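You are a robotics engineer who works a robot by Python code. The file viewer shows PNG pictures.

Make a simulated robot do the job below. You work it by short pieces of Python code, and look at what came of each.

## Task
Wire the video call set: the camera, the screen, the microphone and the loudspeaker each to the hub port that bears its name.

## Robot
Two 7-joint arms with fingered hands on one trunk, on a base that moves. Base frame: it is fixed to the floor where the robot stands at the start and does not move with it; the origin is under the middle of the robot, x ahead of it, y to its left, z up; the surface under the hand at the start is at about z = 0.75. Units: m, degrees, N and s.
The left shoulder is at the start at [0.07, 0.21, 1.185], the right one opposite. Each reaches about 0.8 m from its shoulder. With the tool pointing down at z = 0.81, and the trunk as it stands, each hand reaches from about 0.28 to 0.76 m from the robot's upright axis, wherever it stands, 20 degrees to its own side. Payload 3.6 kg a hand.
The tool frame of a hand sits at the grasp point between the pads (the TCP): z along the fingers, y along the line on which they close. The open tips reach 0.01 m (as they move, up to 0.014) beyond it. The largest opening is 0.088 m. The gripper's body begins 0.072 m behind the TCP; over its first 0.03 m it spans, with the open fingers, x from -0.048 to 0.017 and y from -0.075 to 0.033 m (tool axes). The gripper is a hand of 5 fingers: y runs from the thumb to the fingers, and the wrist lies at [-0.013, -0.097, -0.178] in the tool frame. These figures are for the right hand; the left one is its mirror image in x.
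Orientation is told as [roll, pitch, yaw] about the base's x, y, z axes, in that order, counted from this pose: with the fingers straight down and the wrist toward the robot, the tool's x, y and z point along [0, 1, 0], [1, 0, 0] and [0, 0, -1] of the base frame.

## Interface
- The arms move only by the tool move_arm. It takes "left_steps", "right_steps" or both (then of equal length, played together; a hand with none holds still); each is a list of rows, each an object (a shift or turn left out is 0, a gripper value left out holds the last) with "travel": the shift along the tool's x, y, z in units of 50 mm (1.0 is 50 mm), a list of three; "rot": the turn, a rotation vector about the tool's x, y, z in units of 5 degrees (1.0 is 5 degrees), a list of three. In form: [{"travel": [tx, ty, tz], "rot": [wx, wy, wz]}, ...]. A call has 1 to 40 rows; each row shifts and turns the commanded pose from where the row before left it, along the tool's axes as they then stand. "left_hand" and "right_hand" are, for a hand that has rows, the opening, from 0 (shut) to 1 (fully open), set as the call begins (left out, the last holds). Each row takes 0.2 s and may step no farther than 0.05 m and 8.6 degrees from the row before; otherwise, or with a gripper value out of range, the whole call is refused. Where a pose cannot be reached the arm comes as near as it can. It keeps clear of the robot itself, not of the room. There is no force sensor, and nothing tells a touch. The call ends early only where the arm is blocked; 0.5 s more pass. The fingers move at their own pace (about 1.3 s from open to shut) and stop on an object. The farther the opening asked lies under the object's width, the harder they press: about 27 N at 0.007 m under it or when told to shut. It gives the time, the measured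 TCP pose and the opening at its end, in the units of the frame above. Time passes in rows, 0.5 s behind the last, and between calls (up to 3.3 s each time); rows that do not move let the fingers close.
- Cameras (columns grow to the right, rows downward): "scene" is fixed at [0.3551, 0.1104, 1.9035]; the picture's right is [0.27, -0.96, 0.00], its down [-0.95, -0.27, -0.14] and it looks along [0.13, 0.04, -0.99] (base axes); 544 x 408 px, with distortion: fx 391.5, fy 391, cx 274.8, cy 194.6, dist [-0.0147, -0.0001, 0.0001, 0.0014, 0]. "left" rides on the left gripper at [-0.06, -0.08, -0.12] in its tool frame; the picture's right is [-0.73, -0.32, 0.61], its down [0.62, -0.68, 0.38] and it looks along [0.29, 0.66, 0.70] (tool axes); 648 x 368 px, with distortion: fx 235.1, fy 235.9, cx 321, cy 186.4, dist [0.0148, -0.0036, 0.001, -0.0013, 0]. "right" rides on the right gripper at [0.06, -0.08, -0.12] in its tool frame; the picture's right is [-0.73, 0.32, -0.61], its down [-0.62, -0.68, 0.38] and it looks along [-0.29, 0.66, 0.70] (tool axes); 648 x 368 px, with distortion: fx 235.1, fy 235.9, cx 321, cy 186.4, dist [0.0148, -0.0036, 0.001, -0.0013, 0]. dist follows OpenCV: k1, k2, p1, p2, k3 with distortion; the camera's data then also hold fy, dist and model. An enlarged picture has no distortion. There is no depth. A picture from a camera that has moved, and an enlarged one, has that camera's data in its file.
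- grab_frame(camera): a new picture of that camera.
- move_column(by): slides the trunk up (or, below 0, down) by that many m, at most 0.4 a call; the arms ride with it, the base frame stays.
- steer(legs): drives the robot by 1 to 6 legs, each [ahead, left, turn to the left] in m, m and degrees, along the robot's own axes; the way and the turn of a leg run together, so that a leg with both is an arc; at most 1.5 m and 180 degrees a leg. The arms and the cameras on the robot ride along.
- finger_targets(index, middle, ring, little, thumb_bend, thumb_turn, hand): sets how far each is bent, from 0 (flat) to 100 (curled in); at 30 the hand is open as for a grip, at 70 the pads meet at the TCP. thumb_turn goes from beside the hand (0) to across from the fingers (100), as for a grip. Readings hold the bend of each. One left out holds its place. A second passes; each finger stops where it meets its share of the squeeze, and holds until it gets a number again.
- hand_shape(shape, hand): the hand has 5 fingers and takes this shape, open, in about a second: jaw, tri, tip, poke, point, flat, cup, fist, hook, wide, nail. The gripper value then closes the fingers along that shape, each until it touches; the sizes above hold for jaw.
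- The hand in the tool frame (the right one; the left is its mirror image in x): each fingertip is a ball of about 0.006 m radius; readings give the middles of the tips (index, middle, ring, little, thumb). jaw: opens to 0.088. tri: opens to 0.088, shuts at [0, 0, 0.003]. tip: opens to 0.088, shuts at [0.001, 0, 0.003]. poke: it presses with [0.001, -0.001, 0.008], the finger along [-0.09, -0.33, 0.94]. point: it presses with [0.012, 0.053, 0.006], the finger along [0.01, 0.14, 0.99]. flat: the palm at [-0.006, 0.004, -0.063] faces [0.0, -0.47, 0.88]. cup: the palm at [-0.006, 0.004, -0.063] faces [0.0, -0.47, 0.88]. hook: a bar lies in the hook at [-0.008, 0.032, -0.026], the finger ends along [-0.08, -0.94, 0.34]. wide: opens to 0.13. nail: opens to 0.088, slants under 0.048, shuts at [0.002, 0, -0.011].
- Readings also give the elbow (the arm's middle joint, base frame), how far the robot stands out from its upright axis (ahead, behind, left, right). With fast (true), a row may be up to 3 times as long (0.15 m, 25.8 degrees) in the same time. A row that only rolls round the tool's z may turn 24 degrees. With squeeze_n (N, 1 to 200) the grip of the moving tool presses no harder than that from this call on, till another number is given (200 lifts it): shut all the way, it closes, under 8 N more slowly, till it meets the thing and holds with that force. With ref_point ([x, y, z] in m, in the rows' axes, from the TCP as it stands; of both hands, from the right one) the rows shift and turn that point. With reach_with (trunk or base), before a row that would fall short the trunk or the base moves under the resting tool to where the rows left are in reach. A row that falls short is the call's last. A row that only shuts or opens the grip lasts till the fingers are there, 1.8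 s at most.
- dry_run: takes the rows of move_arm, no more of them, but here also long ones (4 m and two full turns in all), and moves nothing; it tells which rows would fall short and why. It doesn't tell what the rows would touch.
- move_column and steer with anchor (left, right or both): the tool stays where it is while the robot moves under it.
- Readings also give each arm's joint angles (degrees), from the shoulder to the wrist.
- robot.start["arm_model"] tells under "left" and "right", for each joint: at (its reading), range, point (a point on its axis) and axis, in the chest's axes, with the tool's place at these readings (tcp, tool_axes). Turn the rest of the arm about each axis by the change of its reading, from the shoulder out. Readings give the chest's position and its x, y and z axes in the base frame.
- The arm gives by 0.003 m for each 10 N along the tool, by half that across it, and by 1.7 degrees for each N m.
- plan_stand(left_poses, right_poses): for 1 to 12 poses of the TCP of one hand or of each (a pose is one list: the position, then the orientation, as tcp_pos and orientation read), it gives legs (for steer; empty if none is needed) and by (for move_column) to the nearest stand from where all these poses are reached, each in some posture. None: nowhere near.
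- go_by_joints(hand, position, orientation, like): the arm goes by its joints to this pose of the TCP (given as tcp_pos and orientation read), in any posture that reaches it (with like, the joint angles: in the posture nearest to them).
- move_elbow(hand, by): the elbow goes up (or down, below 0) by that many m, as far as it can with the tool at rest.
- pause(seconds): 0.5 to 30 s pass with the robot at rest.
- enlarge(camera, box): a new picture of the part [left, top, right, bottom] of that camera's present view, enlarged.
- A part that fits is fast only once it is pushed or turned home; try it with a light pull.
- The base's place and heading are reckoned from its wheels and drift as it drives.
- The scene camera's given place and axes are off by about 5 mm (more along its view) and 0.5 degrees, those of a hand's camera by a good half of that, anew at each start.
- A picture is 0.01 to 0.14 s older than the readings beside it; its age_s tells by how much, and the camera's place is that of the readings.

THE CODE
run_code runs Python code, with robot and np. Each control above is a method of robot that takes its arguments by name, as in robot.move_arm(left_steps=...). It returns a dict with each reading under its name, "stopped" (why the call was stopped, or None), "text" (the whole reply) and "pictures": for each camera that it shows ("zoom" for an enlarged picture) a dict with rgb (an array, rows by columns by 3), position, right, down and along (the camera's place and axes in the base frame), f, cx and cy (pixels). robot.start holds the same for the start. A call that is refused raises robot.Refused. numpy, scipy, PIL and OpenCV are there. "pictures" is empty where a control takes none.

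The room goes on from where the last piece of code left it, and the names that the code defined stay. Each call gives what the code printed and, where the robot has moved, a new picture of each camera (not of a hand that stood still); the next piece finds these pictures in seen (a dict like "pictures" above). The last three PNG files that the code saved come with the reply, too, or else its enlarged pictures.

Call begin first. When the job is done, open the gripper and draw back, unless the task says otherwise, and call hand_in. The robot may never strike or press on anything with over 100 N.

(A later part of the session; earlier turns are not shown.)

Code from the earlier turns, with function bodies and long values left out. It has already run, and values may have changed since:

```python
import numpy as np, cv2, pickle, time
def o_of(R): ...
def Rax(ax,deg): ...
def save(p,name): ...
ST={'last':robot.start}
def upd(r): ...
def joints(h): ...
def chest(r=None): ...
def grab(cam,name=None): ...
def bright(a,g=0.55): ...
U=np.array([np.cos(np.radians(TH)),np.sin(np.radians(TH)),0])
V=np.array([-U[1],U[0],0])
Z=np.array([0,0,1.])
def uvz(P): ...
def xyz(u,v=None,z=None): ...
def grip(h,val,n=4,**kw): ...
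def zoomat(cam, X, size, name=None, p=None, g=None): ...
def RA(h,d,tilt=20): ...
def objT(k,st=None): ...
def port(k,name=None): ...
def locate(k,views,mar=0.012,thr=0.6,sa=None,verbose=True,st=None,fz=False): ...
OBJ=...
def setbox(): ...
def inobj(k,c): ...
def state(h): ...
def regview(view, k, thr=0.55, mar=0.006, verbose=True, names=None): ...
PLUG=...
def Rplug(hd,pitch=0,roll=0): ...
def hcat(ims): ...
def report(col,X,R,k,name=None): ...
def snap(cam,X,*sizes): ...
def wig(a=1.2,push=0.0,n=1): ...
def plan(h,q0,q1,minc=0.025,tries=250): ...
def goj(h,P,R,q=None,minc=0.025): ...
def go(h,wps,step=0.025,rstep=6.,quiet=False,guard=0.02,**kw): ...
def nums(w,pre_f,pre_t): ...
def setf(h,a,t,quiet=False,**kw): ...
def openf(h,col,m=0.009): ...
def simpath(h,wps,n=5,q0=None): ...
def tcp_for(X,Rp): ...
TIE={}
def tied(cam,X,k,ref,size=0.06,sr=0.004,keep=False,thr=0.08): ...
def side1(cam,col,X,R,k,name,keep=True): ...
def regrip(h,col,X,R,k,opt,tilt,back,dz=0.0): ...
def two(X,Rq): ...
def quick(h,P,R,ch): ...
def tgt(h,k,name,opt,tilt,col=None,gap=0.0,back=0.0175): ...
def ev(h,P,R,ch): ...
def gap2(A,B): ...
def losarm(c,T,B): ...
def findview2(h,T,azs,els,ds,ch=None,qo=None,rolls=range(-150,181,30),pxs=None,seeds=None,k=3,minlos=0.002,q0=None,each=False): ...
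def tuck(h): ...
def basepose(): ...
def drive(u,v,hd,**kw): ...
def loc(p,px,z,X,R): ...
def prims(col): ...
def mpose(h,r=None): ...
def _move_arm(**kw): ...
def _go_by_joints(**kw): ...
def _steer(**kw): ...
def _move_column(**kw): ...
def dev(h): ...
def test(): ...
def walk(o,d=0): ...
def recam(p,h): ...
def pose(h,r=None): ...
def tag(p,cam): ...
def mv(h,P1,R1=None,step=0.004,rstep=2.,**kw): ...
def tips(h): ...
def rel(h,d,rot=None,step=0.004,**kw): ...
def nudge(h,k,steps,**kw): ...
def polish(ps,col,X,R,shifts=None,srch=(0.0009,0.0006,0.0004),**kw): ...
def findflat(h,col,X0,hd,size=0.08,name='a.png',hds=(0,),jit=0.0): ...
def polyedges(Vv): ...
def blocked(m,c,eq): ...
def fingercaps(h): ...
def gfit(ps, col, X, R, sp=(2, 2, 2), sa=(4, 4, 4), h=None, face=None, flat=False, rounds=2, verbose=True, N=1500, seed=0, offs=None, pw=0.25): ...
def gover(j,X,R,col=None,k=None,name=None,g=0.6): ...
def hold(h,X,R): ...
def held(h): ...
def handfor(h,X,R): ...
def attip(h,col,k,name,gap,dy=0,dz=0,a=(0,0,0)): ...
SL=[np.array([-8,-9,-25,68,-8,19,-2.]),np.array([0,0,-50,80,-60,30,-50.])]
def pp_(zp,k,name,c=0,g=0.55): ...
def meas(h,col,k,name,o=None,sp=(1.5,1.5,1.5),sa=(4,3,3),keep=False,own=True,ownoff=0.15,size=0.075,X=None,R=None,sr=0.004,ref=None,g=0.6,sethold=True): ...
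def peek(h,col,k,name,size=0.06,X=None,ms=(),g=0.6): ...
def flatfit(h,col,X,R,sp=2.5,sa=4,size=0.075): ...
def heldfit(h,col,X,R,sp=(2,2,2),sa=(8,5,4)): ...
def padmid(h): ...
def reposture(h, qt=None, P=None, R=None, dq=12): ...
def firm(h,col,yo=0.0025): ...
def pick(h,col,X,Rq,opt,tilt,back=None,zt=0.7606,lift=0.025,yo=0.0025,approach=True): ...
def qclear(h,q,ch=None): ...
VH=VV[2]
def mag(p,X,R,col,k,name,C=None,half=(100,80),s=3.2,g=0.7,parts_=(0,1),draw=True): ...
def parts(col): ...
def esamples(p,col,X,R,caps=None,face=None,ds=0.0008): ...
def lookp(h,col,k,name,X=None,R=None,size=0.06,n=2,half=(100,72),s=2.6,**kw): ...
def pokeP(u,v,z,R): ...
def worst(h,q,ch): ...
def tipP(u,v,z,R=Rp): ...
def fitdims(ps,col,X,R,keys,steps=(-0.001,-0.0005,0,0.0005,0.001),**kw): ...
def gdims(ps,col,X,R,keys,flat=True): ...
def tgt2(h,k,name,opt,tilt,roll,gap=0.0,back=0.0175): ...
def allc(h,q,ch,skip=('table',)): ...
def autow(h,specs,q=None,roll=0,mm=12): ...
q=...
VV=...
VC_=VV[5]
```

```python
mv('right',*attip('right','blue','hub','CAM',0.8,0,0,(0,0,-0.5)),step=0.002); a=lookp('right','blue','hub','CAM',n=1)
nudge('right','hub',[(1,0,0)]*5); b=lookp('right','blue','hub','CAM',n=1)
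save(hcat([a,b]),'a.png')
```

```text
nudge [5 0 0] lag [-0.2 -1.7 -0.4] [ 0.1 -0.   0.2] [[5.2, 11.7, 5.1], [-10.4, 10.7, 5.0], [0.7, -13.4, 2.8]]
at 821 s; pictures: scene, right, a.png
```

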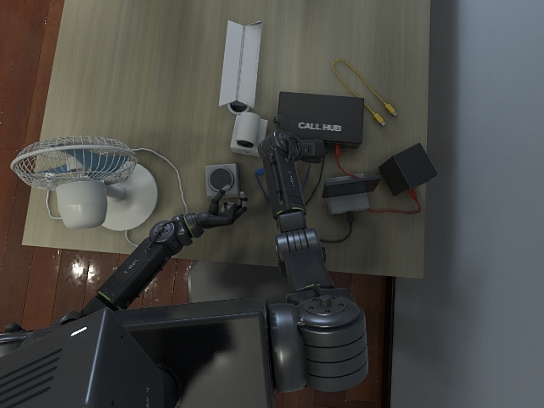

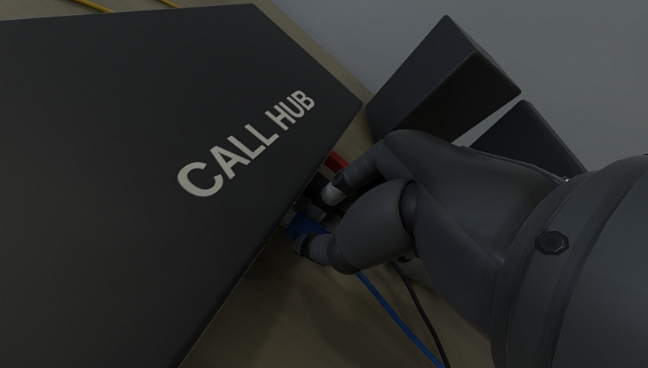

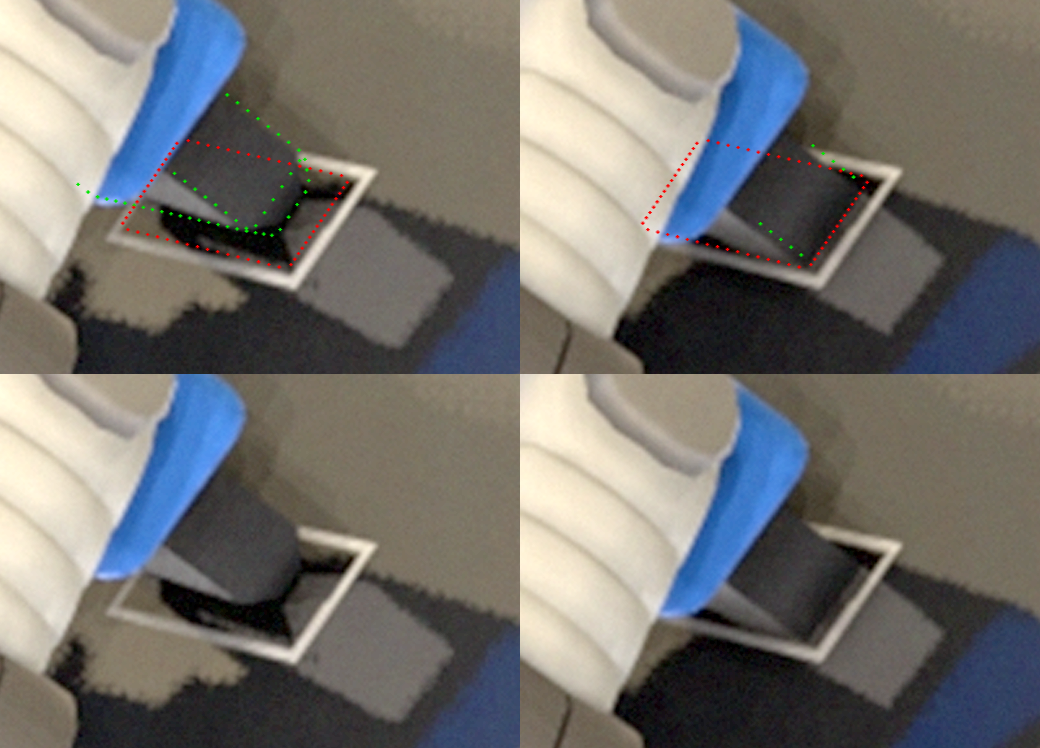

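```python
ims=[]
for p_ in (3.0,2.5,2.0):
    nudge('right','hub',wig(0.8,p_,1)); ims.append(lookp('right','blue','hub','CAM',n=1,half=(82,72))[:374])
save(hcat(ims),'a.png')
```

```text
nudge [ 3.  0. -0.] lag [-1.4 -3.1 -0.8] [-0.1  0.3 -0.1] [[4.4, 7.5, 5.2], [-10.7, 5.6, 3.9], [-0.3, -18.2, 2.9]]
nudge [ 2.5  0.  -0. ] lag [-1.9 -2.1 -0.5] [-0.1  0.4 -0.2] [[4.4, 7.5, 5.2], [-10.7, 5.6, 3.9], [-0.9, -16.5, 1.4]]
nudge [ 2.  0. -0.] lag [-2.6 -2.3  0.7] [-0.2  0.4 -0.2] [[4.4, 7.5, 5.2], [-10.3, 6.9, 4.2], [-2.0, -16.7, 1.9]]
at 827 s; pictures: scene, right, a.png
```

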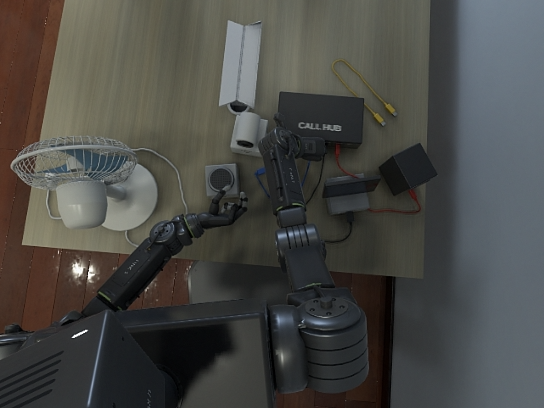

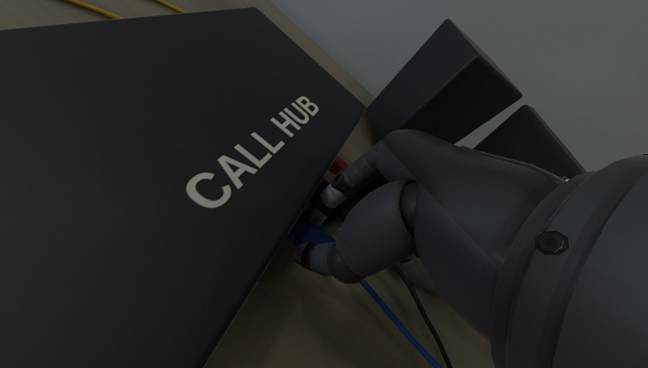

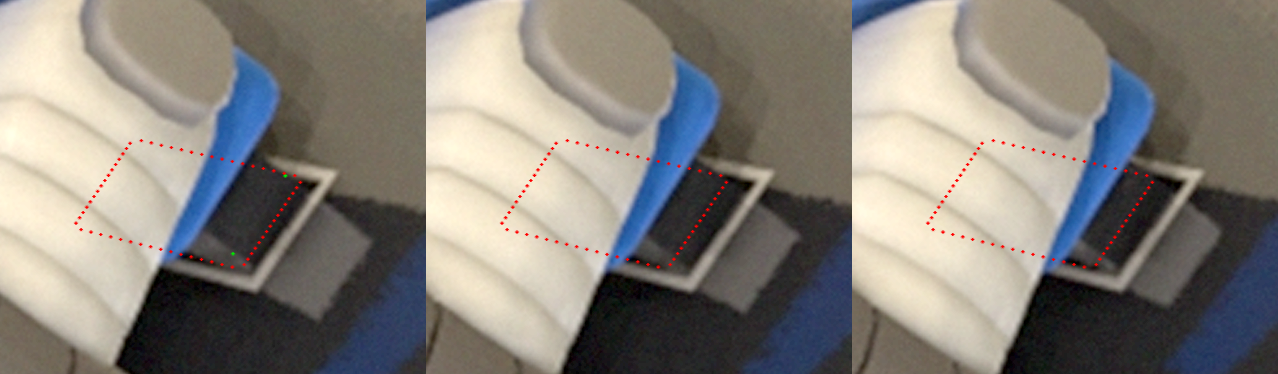

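```python
gl=grab('left'); zl=zoomat('left',xyz(0.67,0.07,0.9),0.22)
O,Ro=objT('hub'); za=dict(zoomat('left',port('hub','CAM')-U*0.018,0.08),**TIE['left'])
X,R=gfit([za],'blue',port('hub','CAM')-Ro[:,0]*0.004,Ro,(2,0.3,0.3),(3,3,4),h='right',face=(port('hub','CAM'),Ro[:,0]),offs=[0.3],N=600); report('blue',X,R,'hub','CAM')
save(hcat([bright(zl,0.55),gover(0,X,R,'blue','hub','CAM')]),'a.png'); print(dev('right'),allc('right',joints('right'),chest()))
locate('cam',[snap('scene',inobj('cam',[0.02,0,0.8]),0.2)])
```

```text
gfit 113 [118] [ 0.6975 -0.0501  0.7843] [ 1.5 -1.4 -5.9] moved [ 1.7  0.1 -0.2] [-5.9  1.3  2.1] offs [ 0.2 -0.1]
TIP (in,left,up) mm [ 6.7   0.4  -0.41] FRONT [-2.29  0.08 -0.2 ] ypr [ 2.1 -1.4 -5.9]
(array([-2.6, -2.3,  0.7]), array([-0.23,  0.36, -0.19])) cambarrel 31
cam [ 0.654   0.1391 -5.7   ] moved mm [0.5 0.1] deg 0.00 dz 0.0 all/0:0.84,0.0 txt/0:0.86,0.0
at 827 s; pictures: a.png
```

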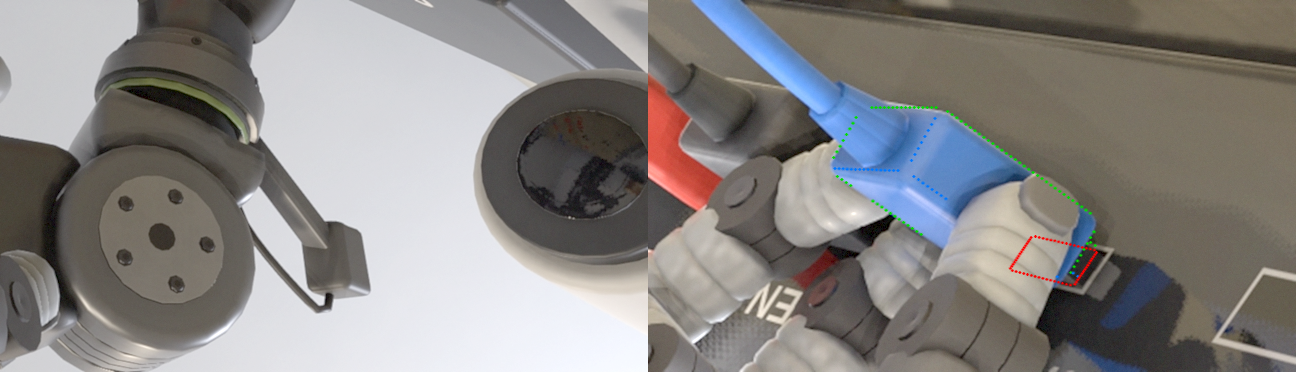

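```python
ims=[]
nudge('right','hub',[(0,-1,0)]*3); ims.append(lookp('right','blue','hub','CAM',n=1,half=(82,72))[:374])
for p_ in (1.2,1.5):
    nudge('right','hub',wig(0.9,p_,1)); ims.append(lookp('right','blue','hub','CAM',n=1,half=(82,72))[:374])
save(hcat(ims),'a.png')
```

```text
nudge [ 0 -3  0] lag [-2.4 -0.9 -0.2] [-0.1  0.5 -0.1] [[5.3, 7.0, 4.1], [-10.3, 6.9, 4.2], [-3.4, -16.8, 2.5]]
nudge [ 1.2  0.  -0. ] lag [-1.8 -1.4 -0. ] [-0.1  0.5 -0.1] [[5.3, 7.0, 4.1], [-10.3, 6.9, 4.2], [-3.4, -16.8, 2.5]]
nudge [ 1.5  0.  -0. ] lag [-3.6 -1.9  0.3] [-0.1  0.5 -0.1] [[5.3, 7.0, 4.1], [-10.3, 6.9, 4.2], [-4.6, -16.6, 2.8]]
at 831 s; pictures: scene, right, a.png
```

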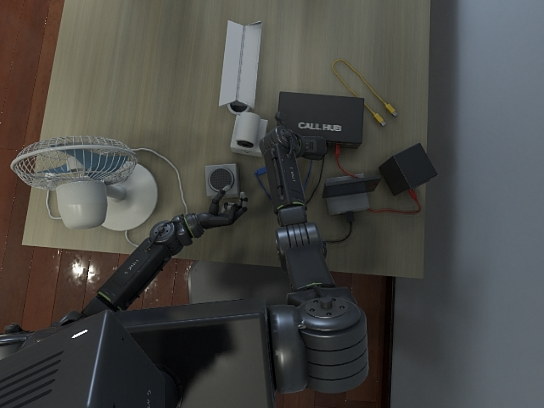

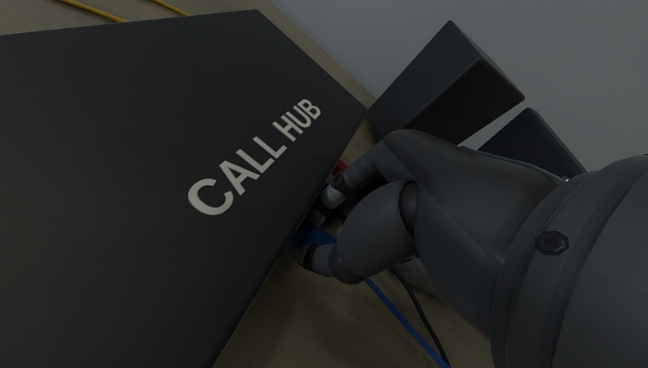

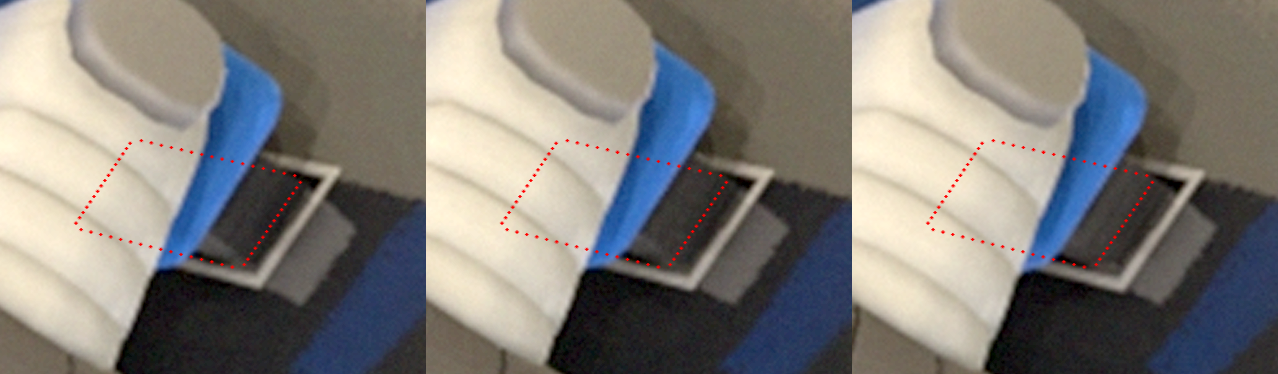

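```python
nudge('right','hub',[(-1,0,0)]*4)
za=tied('left',port('hub','CAM')-U*0.018,'hub','MIC',size=0.08,sr=0.002)
X,R=gfit([za],'blue',port('hub','CAM')-Ro[:,0]*0.004,Ro,(2,0.3,0.3),(2,3,4),h='right',face=(port('hub','CAM'),Ro[:,0]),offs=[0.05],N=800); report('blue',X,R,'hub','CAM')
zr=zoomat('right',port('hub','CAM')-U*0.018,0.07)
save(np.vstack([hcat([gover(0,X,R,'blue','hub','CAM'),bright(zr)]),hcat([bright(za),bright(zoomat('left',port('hub','CAM')-U*0.02+Z*0.015,0.13))])]),'a.png')
```

```text
nudge [-4  0  0] lag [-0.5 -1.4  0.1] [-0.1  0.4 -0.1] [[5.3, 7.0, 4.1], [-10.3, 6.9, 4.2], [-3.1, -16.3, 1.7]]
port hub MIC left off mm [0.38 0.69] score 0.40
gfit 124 [128] [ 0.6961 -0.0502  0.7848] [ 4.9 -0.6 -5.2] moved [ 0.3 -0.   0.3] [-5.3  0.3  5.4] offs [-0.  0.]
TIP (in,left,up) mm [5.26 0.8  0.23] FRONT [-3.7  -0.04  0.32] ypr [ 5.4 -0.6 -5.2]
at 832 s; pictures: scene, a.png
```

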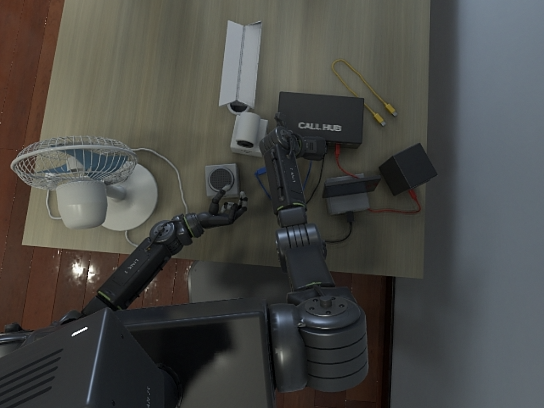

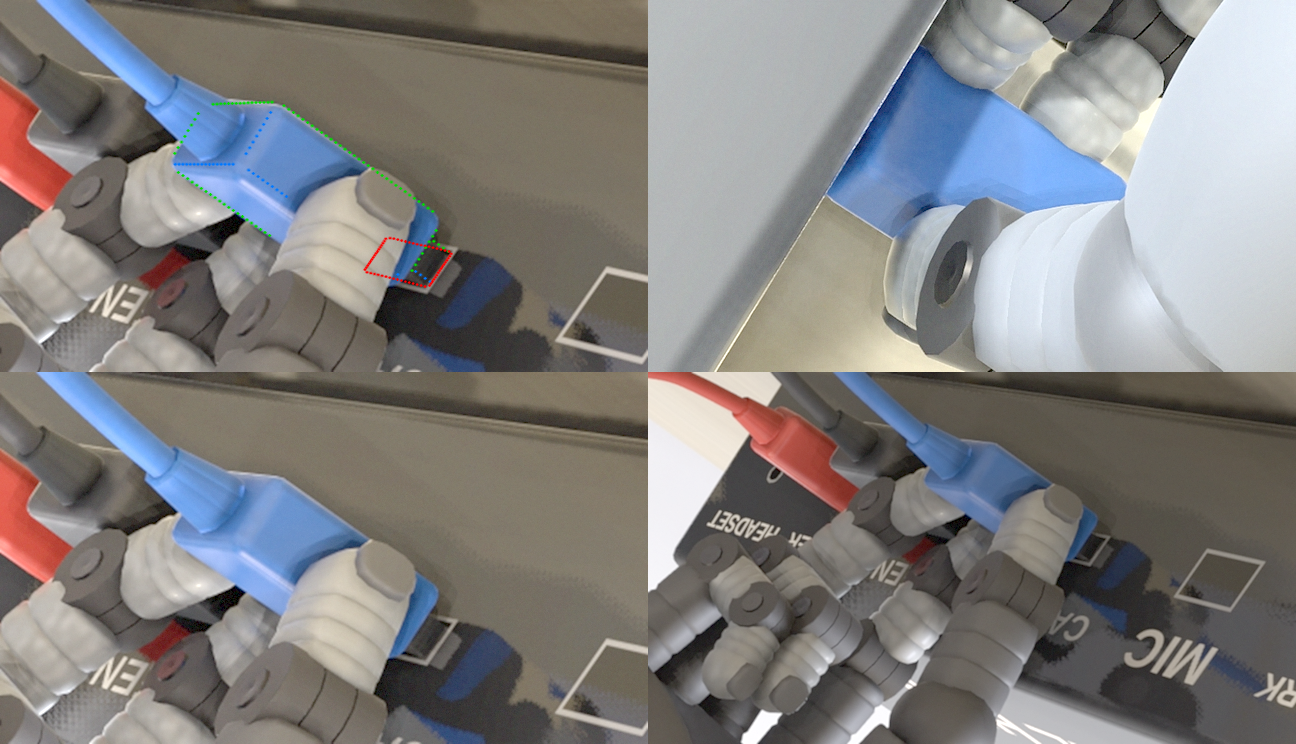

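```python
nudge('right','hub',[(0.3,0.7,0,1.3,0,0)]*3); openf('right','blue',0.002); print(tips('right'))
za=dict(zoomat('left',port('hub','CAM')-U*0.018,0.08),**TIE['left'])
X,R=gfit([za],'blue',port('hub','CAM')-Ro[:,0]*0.004,Ro,(2,0.3,0.3),(2,3,4),h='right',face=(port('hub','CAM'),Ro[:,0]),offs=[0.05],N=800); report('blue',X,R,'hub','CAM'); i0=gover(0,X,R,'blue','hub','CAM')
src='''
def regrip(h,col,X,k,name,tilt,back,roll=3,yo=0.002,dz=0.0,close=True):
    O,Ro=objT(k); d=Ro[:,0]; R=RA(h,OBJ[k][2],tilt); R=Rax(d,-roll if h=='right' else roll)@R
    C=port(k,name)+d*((X-port(k,name))@d)-d*back
    P=C-R@np.array([0,-yo,0.0042])+Z*dz
    mv(h,P,R,0.003); w=PLUG[col]['w']
    if close: setf(h,*nums(w,yo-0.001,-yo-0.001)); firm(h,col,yo); hold(h,port(k,name)+d*((X-port(k,name))@d),Ro)
'''
open('lib36.py','w').write(src); exec(src)
print(o_of(pose('right')[1]),uvz(pose('right')[0]))
regrip('right','blue',X,'hub','CAM',10,0.0175,close=False); print(o_of(pose('right')[1]),uvz(pose('right')[0]),dev('right'),tips('right'))
zb=dict(zoomat('left',port('hub','CAM')-U*0.018,0.08),**TIE['left'])
save(hcat([i0,bright(zb)]),'a.png')
```

```text
nudge [0.9 2.1 0. ] lag [-2.4 -3.7  0.3] [-0.2  0.4 -0.2] [[4.7, 8.6, 5.3], [-10.3, 6.9, 4.2], [-2.0, -16.6, 2.1]]
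[[5.4, 13.3, 4.6], [-11.0, 10.9, 5.2], [-0.5, -16.4, 2.6]]
gfit 133 [133] [ 0.6972 -0.0501  0.7848] [ 4.6 -0.9 -4.4] moved [1.4 0.1 0.3] [-4.5  0.7  5.1] offs [-0.  0.]
TIP (in,left,up) mm [6.37 0.91 0.13] FRONT [-2.6   0.11  0.27] ypr [ 5.1 -0.9 -4.4]
[  8.4818   0.4758 -73.4428] [ 0.6852 -0.053   0.7933]
[ 10.      -3.     -79.3157] [ 0.6789 -0.0518  0.7887] (array([-0.4, -1.9,  1.8]), array([-0.1,  0.3,  0.2])) [[5.4, 13.3, 4.6], [-8.0, 15.7, 2.3], [-0.9, -16.5, 2.8]]
at 836 s; pictures: scene, right, a.png
```

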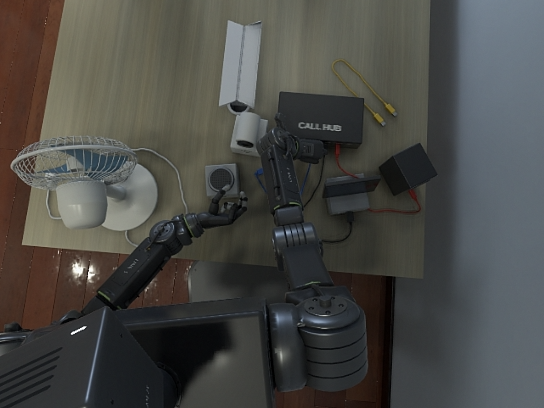

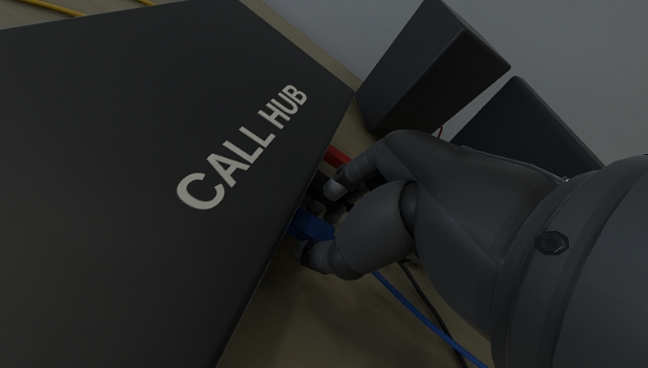

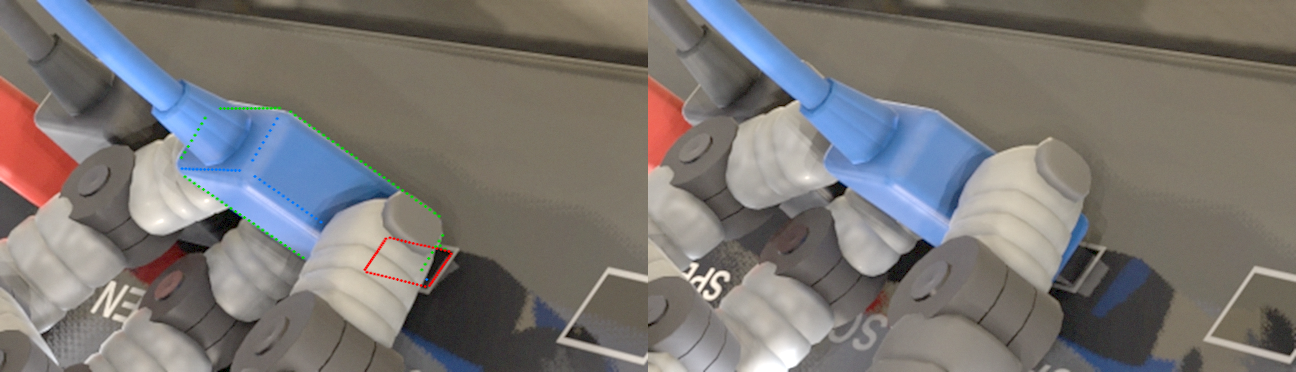

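```python
nudge('right','hub',[(0,0.8,0)]*3); w=PLUG['blue']['w']; setf('right',*nums(w,0.001,-0.003)); firm('right','blue',0.002)
def canted(h,col,k,name,g0=0.003,size=0.08):
    o='left' if h=='right' else 'right'; O,Ro=objT(k)
    za=dict(zoomat(o,port(k,name)-Ro[:,0]*0.016,size),**TIE[o])
    X,R=gfit([za],col,port(k,name)-Ro[:,0]*g0,Ro,(2,0.3,0.3),(2,3,4),h=h,face=(port(k,name),Ro[:,0]),offs=[0.2],N=600,verbose=False); report(col,X,R,k,name)
    return gover(0,X,R,col,k,name)
i0=canted('right','blue','hub','CAM'); print(dev('right'))
nudge('right','hub',wig(0.7,3.0,1)); i1=canted('right','blue','hub','CAM')
save(hcat([i0,i1]),'a.png')
```

```text
nudge [0.  2.4 0. ] lag [ 0.4 -1.2 -0.1] [-0.3  0.2  0.1] [[4.9, 15.0, 4.5], [-8.9, 20.1, 3.3], [-0.9, -16.5, 2.8]]
fing 62.6 61.4 [62.0, 63.0, 100.0, 100.0, 62.0, 100.0] [[4.9, 14.8, 3.7], [-11.0, 11.6, 5.5], [-0.9, -16.5, 2.8]]
fing 69.5 65.1 [62.0, 64.0, 100.0, 100.0, 65.0, 100.0] [[5.8, 10.9, 4.6], [-8.7, 10.7, 4.9], [0.0, -13.6, 2.0]]
TIP (in,left,up) mm [ 6.15 -0.32  0.6 ] FRONT [-2.81  0.13 -0.13] ypr [-2.8  4.7 -3.7]
(array([-0.6, -1.4,  0.2]), array([-0.3,  0.3,  0.3]))
nudge [ 3.  0. -0.] lag [-1.8 -1.2  0.6] [-0.2  0.3  0.1] [[5.5, 12.7, 5.4], [-8.8, 11.9, 5.7], [-1.4, -13.1, 2.8]]
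TIP (in,left,up) mm [ 6.24 -0.37  0.43] FRONT [-2.72  0.12 -0.3 ] ypr [-3.1  4.7 -2.9]
at 841 s; pictures: scene, right, a.png
```

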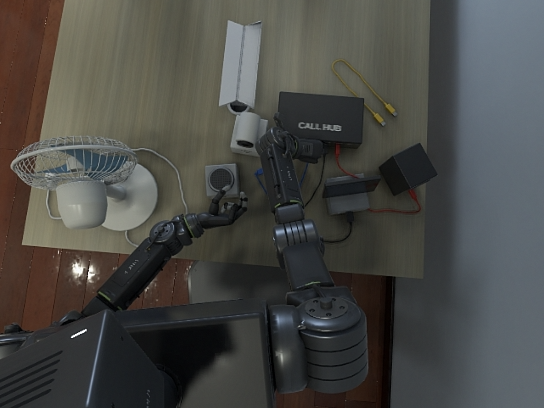

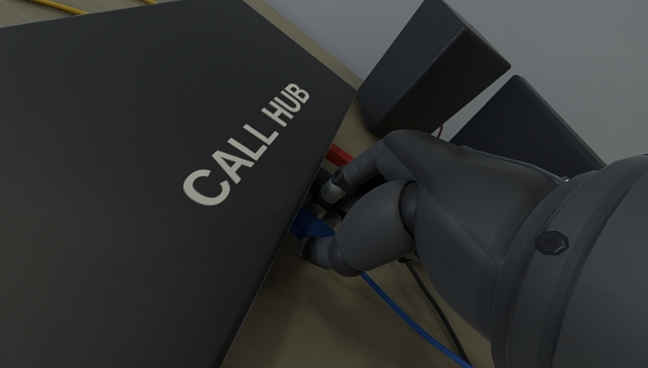

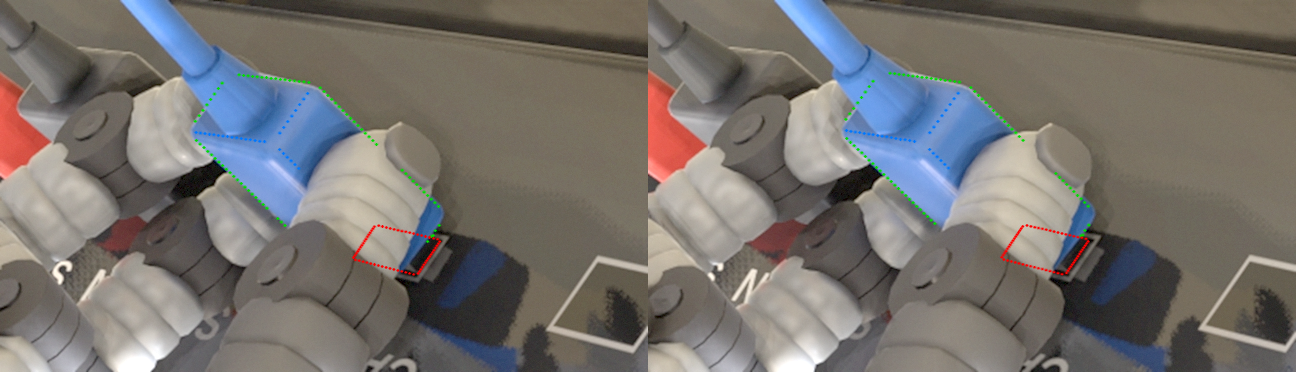

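```python
nudge('right','hub',[(0,-0.5,0.8)]*3); i0=canted('right','blue','hub','CAM')
nudge('right','hub',wig(0.9,2.0,1)); i1=canted('right','blue','hub','CAM',0.002)
save(hcat([i0,i1]),'a.png')
```

```text
nudge [ 0.  -1.5  2.4] lag [-2.   0.6 -1.9] [-0.2  0.3 -0. ] [[5.5, 12.7, 5.4], [-8.8, 11.9, 5.7], [-2.0, -13.8, 2.5]]
TIP (in,left,up) mm [5.81 0.1  0.06] FRONT [-3.19  0.06  0.05] ypr [ 0.3  0.1 -2.7]
nudge [ 2.  0. -0.] lag [-2.  -0.6 -1.6] [-0.2  0.3 -0. ] [[5.5, 12.7, 5.4], [-8.5, 11.5, 6.1], [-2.3, -12.7, 2.4]]
TIP (in,left,up) mm [ 6.44  0.22 -0.11] FRONT [-2.56  0.08 -0.02] ypr [ 0.9 -0.6 -2.9]
at 844 s; pictures: scene, a.png
```

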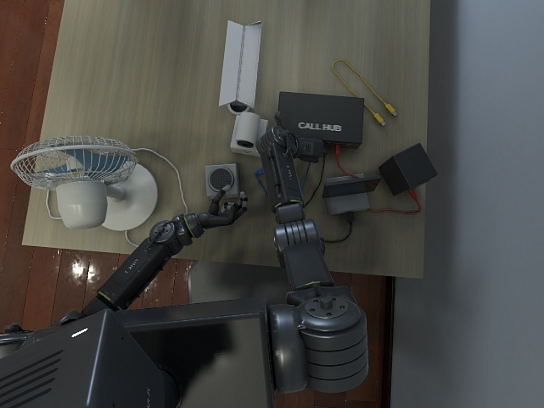

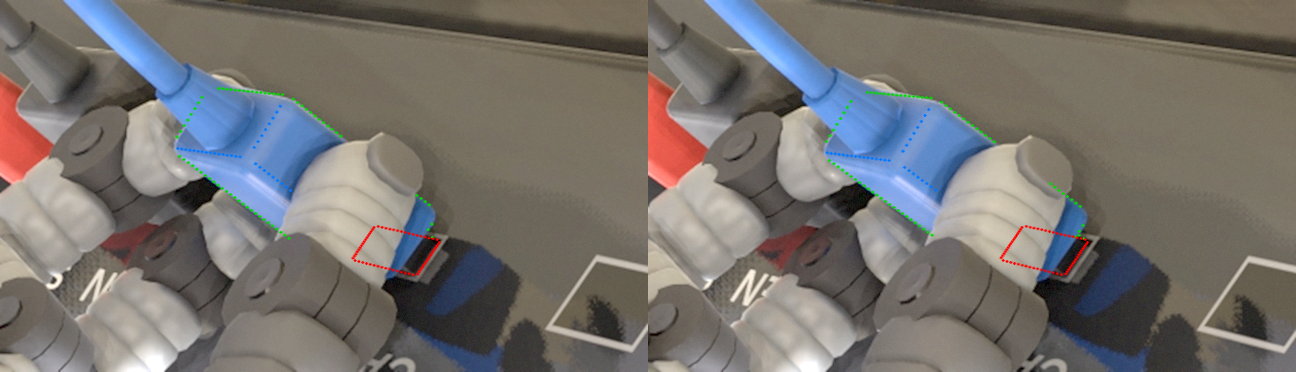

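```python
nudge('right','hub',[(0.3,-0.08,0,1.0,0,0)]*3+wig(0.9,1.2,1)); i0=canted('right','blue','hub','CAM',0.002)
nudge('right','hub',wig(0.9,1.8,1)); i1=canted('right','blue','hub','CAM',0.0015)
save(hcat([i0,i1]),'a.png')
```

```text
nudge [ 2.1  -0.24 -0.  ] lag [-0.5  0.2 -0.1] [-0.1  0.3 -0.2] [[5.5, 11.3, 4.8], [-8.7, 10.5, 6.0], [-0.7, -13.9, 3.2]]
TIP (in,left,up) mm [ 8.01 -0.3  -0.2 ] FRONT [-0.98 -0.04  0.11] ypr [-1.6 -2.  -4.5]
nudge [ 1.8  0.  -0. ] lag [-0.2  0.5 -1.5] [-0.1  0.3 -0.2] [[5.5, 11.3, 4.8], [-8.7, 10.5, 6.0], [-0.7, -13.9, 3.2]]
TIP (in,left,up) mm [ 8.28 -0.63 -0.2 ] FRONT [-0.7  -0.02  0.1 ] ypr [-3.9 -1.9 -3.8]
at 849 s; pictures: scene, right, a.png
```

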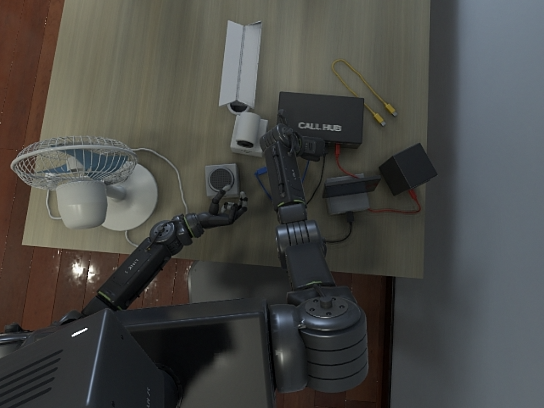

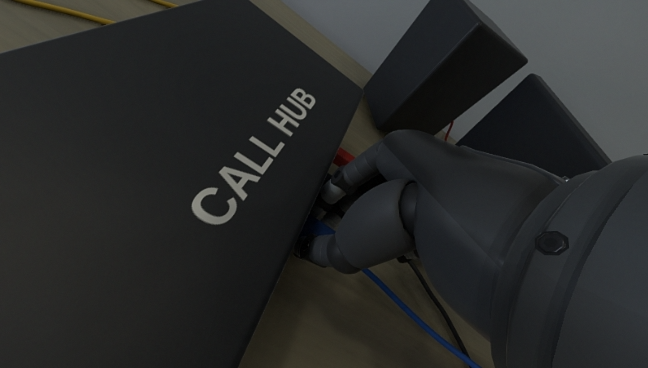

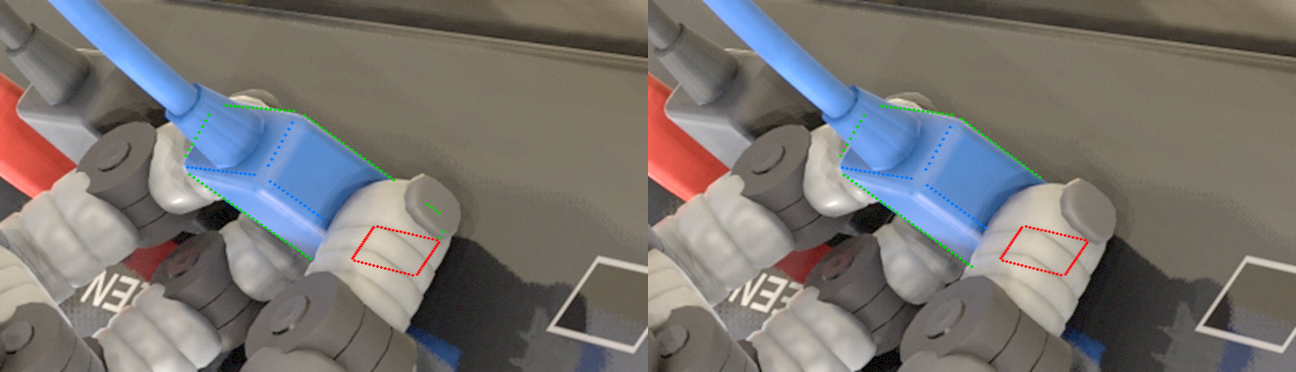

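```python
nudge('right','hub',[(-0.5,0,0)]*2); setf('right',*nums(PLUG['blue']['w'],0.0,-0.005),quiet=True)
nudge('right','hub',[(-2,0.5,4),(-3,0.5,8),(-5,0,10),(-8,0,12),(-14,0,10),(-15,0,0)])
za=tied('left',port('hub','CAM')-U*0.012,'hub','MIC',size=0.08,sr=0.002)
vr=snap('right',inobj('hub',[0.01,0.0,0.80]),0.25); zt_=zoomat('right',inobj('hub',[0.04,0,0.816]),0.14); zr=zoomat('right',port('hub','CAM')-U*0.012-V*0.018,0.11)
st=locate('hub',[vr+[zt_]],mar=0.006); zr=regview(vr+[zt_,zr],'hub')[3]
X,R=gfit([za,zr],'blue',port('hub','CAM')-Ro[:,0]*0.001,Ro,(2,0.5,0.5),(2,3,4),face=(port('hub','CAM'),Ro[:,0]),offs=[0.1,0.1],N=600); report('blue',X,R,'hub','CAM')
save(np.vstack([hcat([gover(0,X,R),gover(1,X,R)]),hcat([bright(za),bright(zr)])]),'a.png')
```

```text
nudge [-1.  0.  0.] lag [ 0.8  0.5 -1.4] [-0.1  0.3 -0.2] [[5.5, 11.3, 4.8], [-8.7, 10.5, 6.0], [-0.7, -13.9, 3.2]]
nudge [-47.   1.  44.] lag [ 0.8 -2.1  0.8] [ 0.1 -0.  -0.3] [[5.0, 15.9, 3.3], [-9.1, 15.1, 4.0], [0.9, -19.3, 2.5]]
port hub MIC left off mm [0.36 0.67] score 0.40
hub [ 0.6987 -0.068  -0.0066] moved mm [-0.9  1.4] deg 0.51 dz -0.0 HEA/0:0.67,0.5 t1/0:0.98,0.3 t2/0:0.98,0.1 t3/0:0.98,0.1 t4/0:0.98,0.2
reg right before 1.4 MIC:0.14 HEA:0.06 t1:0.11 t2:0.05 t3:0.04 t4:0.04
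gfit 367 [171, 146] [ 0.699  -0.0498  0.7851] [-3.1 -1.  -3.6] moved [0.2 0.4 0.6] [-3.6  1.  -2.5] offs [ 0.1 -0.   0.1 -0.1]
TIP (in,left,up) mm [8.15 0.02 0.43] FRONT [-0.84  0.42  0.58] ypr [-2.5 -1.  -3.6]
at 852 s; pictures: scene, right, a.png
```

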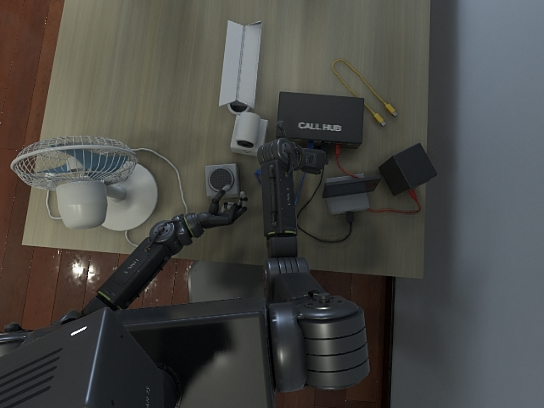

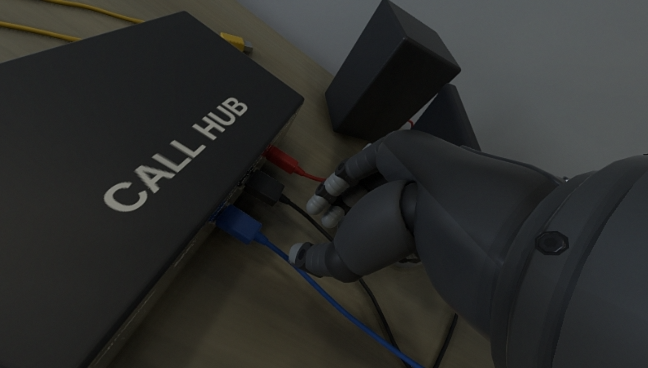

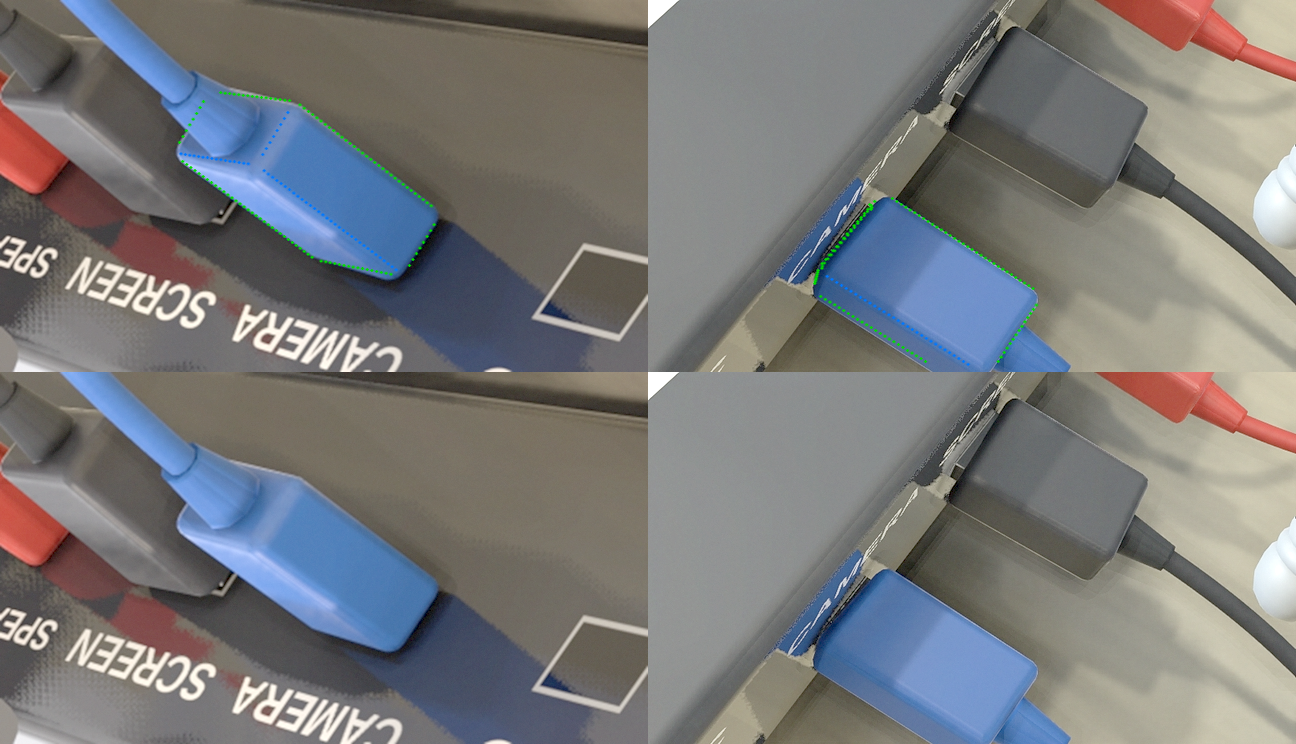

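```python
zb=zoomat('right',port('hub','SCR')-U*0.015,0.08); zb=regview(vr+[zt_,zb],'hub')[3]; zl=dict(zoomat('left',port('hub','SCR')-U*0.015,0.08),**TIE['left'])
Xk,Rk=gfit([zb],'black',port('hub','SCR')-Ro[:,0]*0.003,Rplug(4),(2,0.5,0.4),(2,3,5),face=(port('hub','SCR'),Ro[:,0]),offs=[0.1],N=800); report('black',Xk,Rk,'hub','SCR')
save(hcat([gover(0,Xk,Rk),bright(zl)]),'a.png')
upd(robot.hand_shape(shape='tip',hand='right')); grip('right',0.17,1,squeeze_n=8); print(ST['last']['right_fingertips'],ST['last']['right_gripper_width'],dev('right'))
```

```text
reg right before 1.4 MIC:0.13 HEA:0.05 t1:0.10 t2:0.05 t3:0.05 t4:0.04
gfit 260 [215] [ 0.6982 -0.0896  0.7842] [ 4.2  3.8 -0.9] moved [ 1.7 -0.5 -0.3] [-0.9 -3.8  0.1] offs [-0. -0.]
TIP (in,left,up) mm [7.68 0.38 0.32] FRONT [-1.27 -0.36 -0.29] ypr [ 4.7  3.8 -0.9]
[[-0.0004, 0.0134, 0.0029], [-0.0077, -0.0034, -0.04], [-0.0213, -0.0062, -0.046], [-0.0304, -0.0073, -0.0521], [-0.0005, -0.0135, 0.0027]] 0.0148 (array([ 0.4, -1.9,  0.7]), array([ 0.  ,  0.  , -0.28]))
at 855 s; pictures: scene, right, a.png
```

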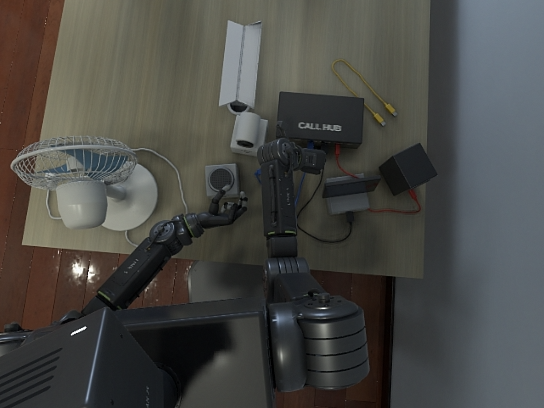

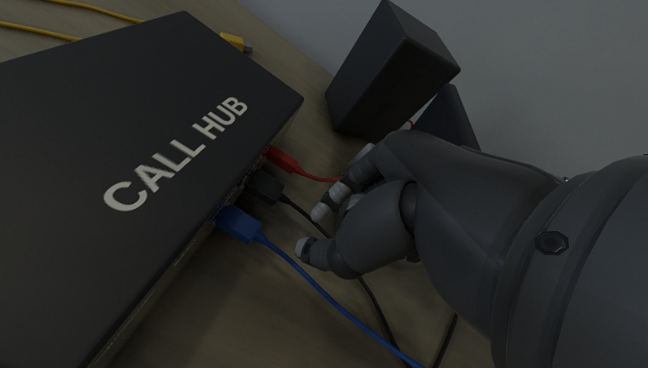

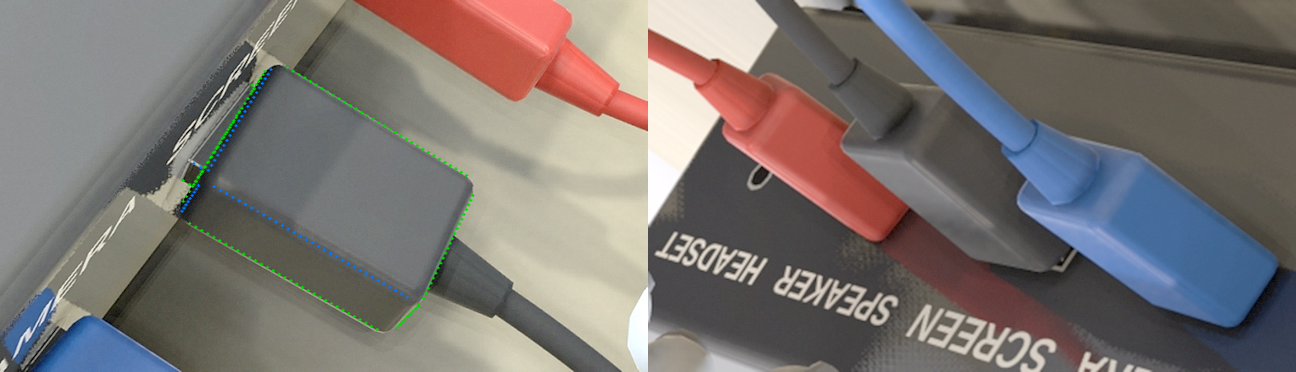

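```python
OBJ['hub']=np.array([0.6988,-0.0682,-0.3]); setbox()
def behind(h,k,name,d,dy=0,dz=0,tilt=8,yaw=0):
    O,Ro=objT(k); R=RA(h,OBJ[k][2]+yaw,tilt); return port(k,name)+Ro@np.array([-d,dy,dz])/1000-R@np.array([0,0,0.003]),R
W=[behind('right','hub','SCR',40,-1,25),behind('right','hub','SCR',40,-1.5,-1)]
simpath('right',W); go('right',W[:1],step=0.008,quiet=True); mv('right',*W[1],step=0.005); print(dev('right'),tips('right'))
a=zoomat('right',port('hub','SCR')-U*0.03,0.08); b=zoomat('left',port('hub','SCR')-U*0.03,0.08)
grip('right',0.04,1); print(dev('right'),tips('right'))
c=zoomat('right',port('hub','SCR')-U*0.03,0.08); d=zoomat('left',port('hub','SCR')-U*0.03,0.08)
save(np.vstack([hcat([bright(a),bright(b)]),hcat([bright(c),bright(d)])]),'a.png')
```

```text
[ 0.658 -0.089  0.812] [ 11.  -4.   8.  66. -44. -76. 107.] m5 (0.022, 'hub') err 0.0000
[ 0.658 -0.089  0.786] [ 13.  -3.   7.  58. -45. -72. 111.] m9 (0.021, 'hub') err 0.0001
(array([ 1. , -0.8,  0.8]), array([-0.2,  0.2, -0. ])) [[-0.4, 13.4, 2.9], [-7.1, -2.2, -38.8], [-0.2, -14.2, 2.5]]
(array([ 0.6, -0.8,  0.8]), array([-0.1,  0.2, -0. ])) [[1.0, 6.4, 3.1], [-7.5, -2.3, -44.7], [0.2, -8.1, 1.4]]
at 860 s; pictures: scene, right, a.png
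```

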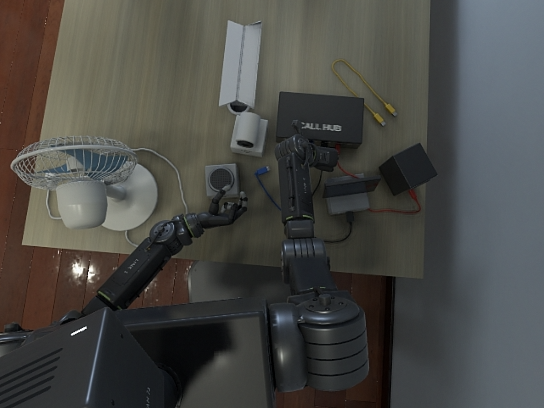

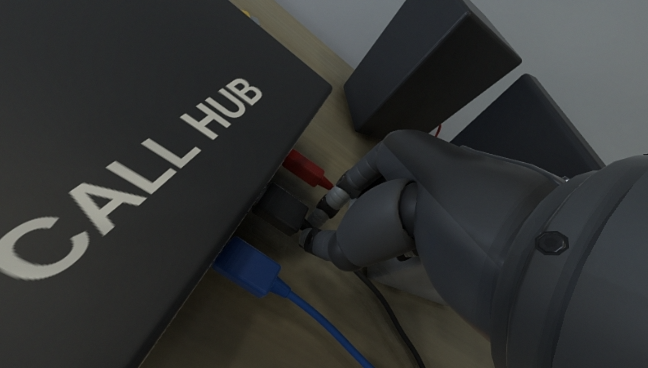

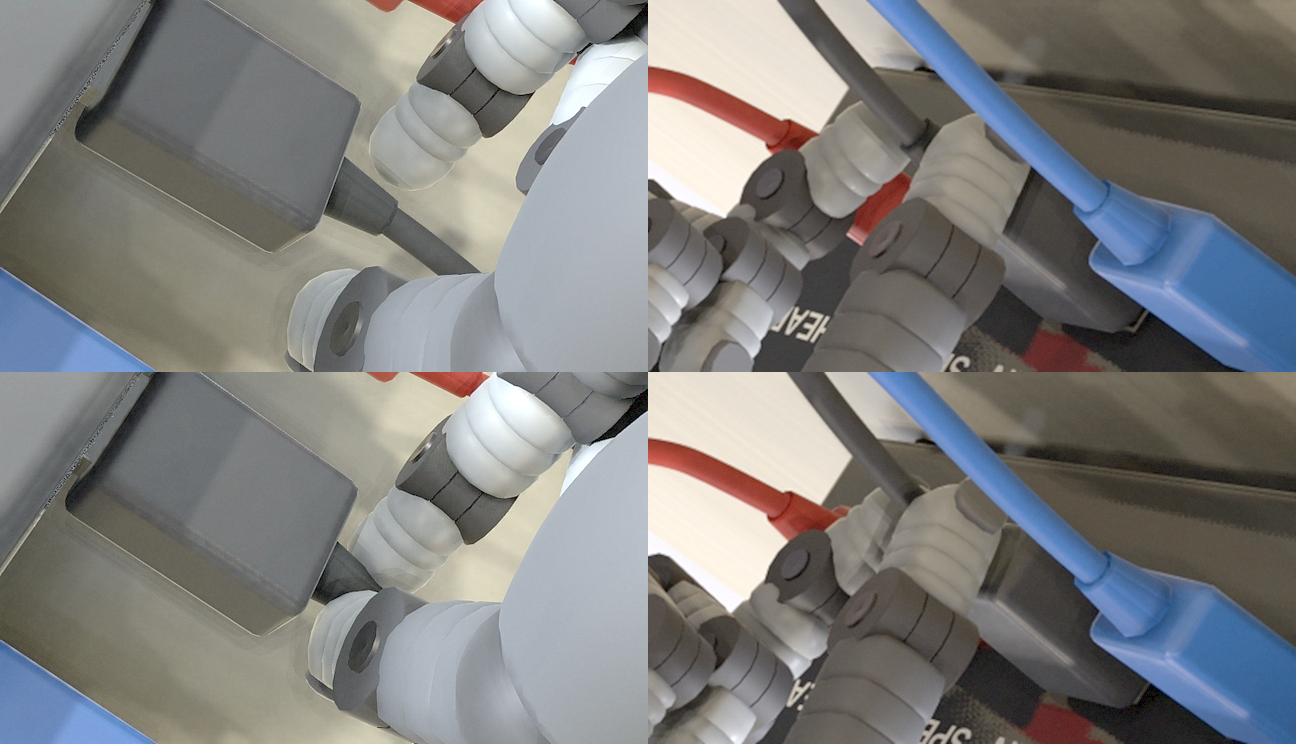

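```python
ims=[]
nudge('right','hub',[(1,0.6,0.6)]*3); ims.append([zoomat('right',port('hub','SCR')-U*0.02,0.08),zoomat('left',port('hub','SCR')-U*0.02,0.08)])
nudge('right','hub',wig(1.0,5.0,2)); ims.append([zoomat('right',port('hub','SCR')-U*0.02,0.08),zoomat('left',port('hub','SCR')-U*0.02,0.08)])
save(np.vstack([hcat([bright(x) for x in r_]) for r_ in ims]),'a.png')
```

```text
nudge [3.  1.8 1.8] lag [-2.7 -1.4 -1.3] [-0.3  0.6 -0.1] [[1.0, 6.4, 3.1], [-7.4, -2.4, -48.9], [-1.5, -8.4, 2.1]]
nudge [5. 0. 0.] lag [-2.7 -0.1  0.5] [-0.3  0.6 -0.2] [[0.9, 6.6, 2.8], [-7.4, -2.4, -48.9], [-1.6, -6.3, 0.8]]
at 864 s; pictures: scene, right, a.png
```

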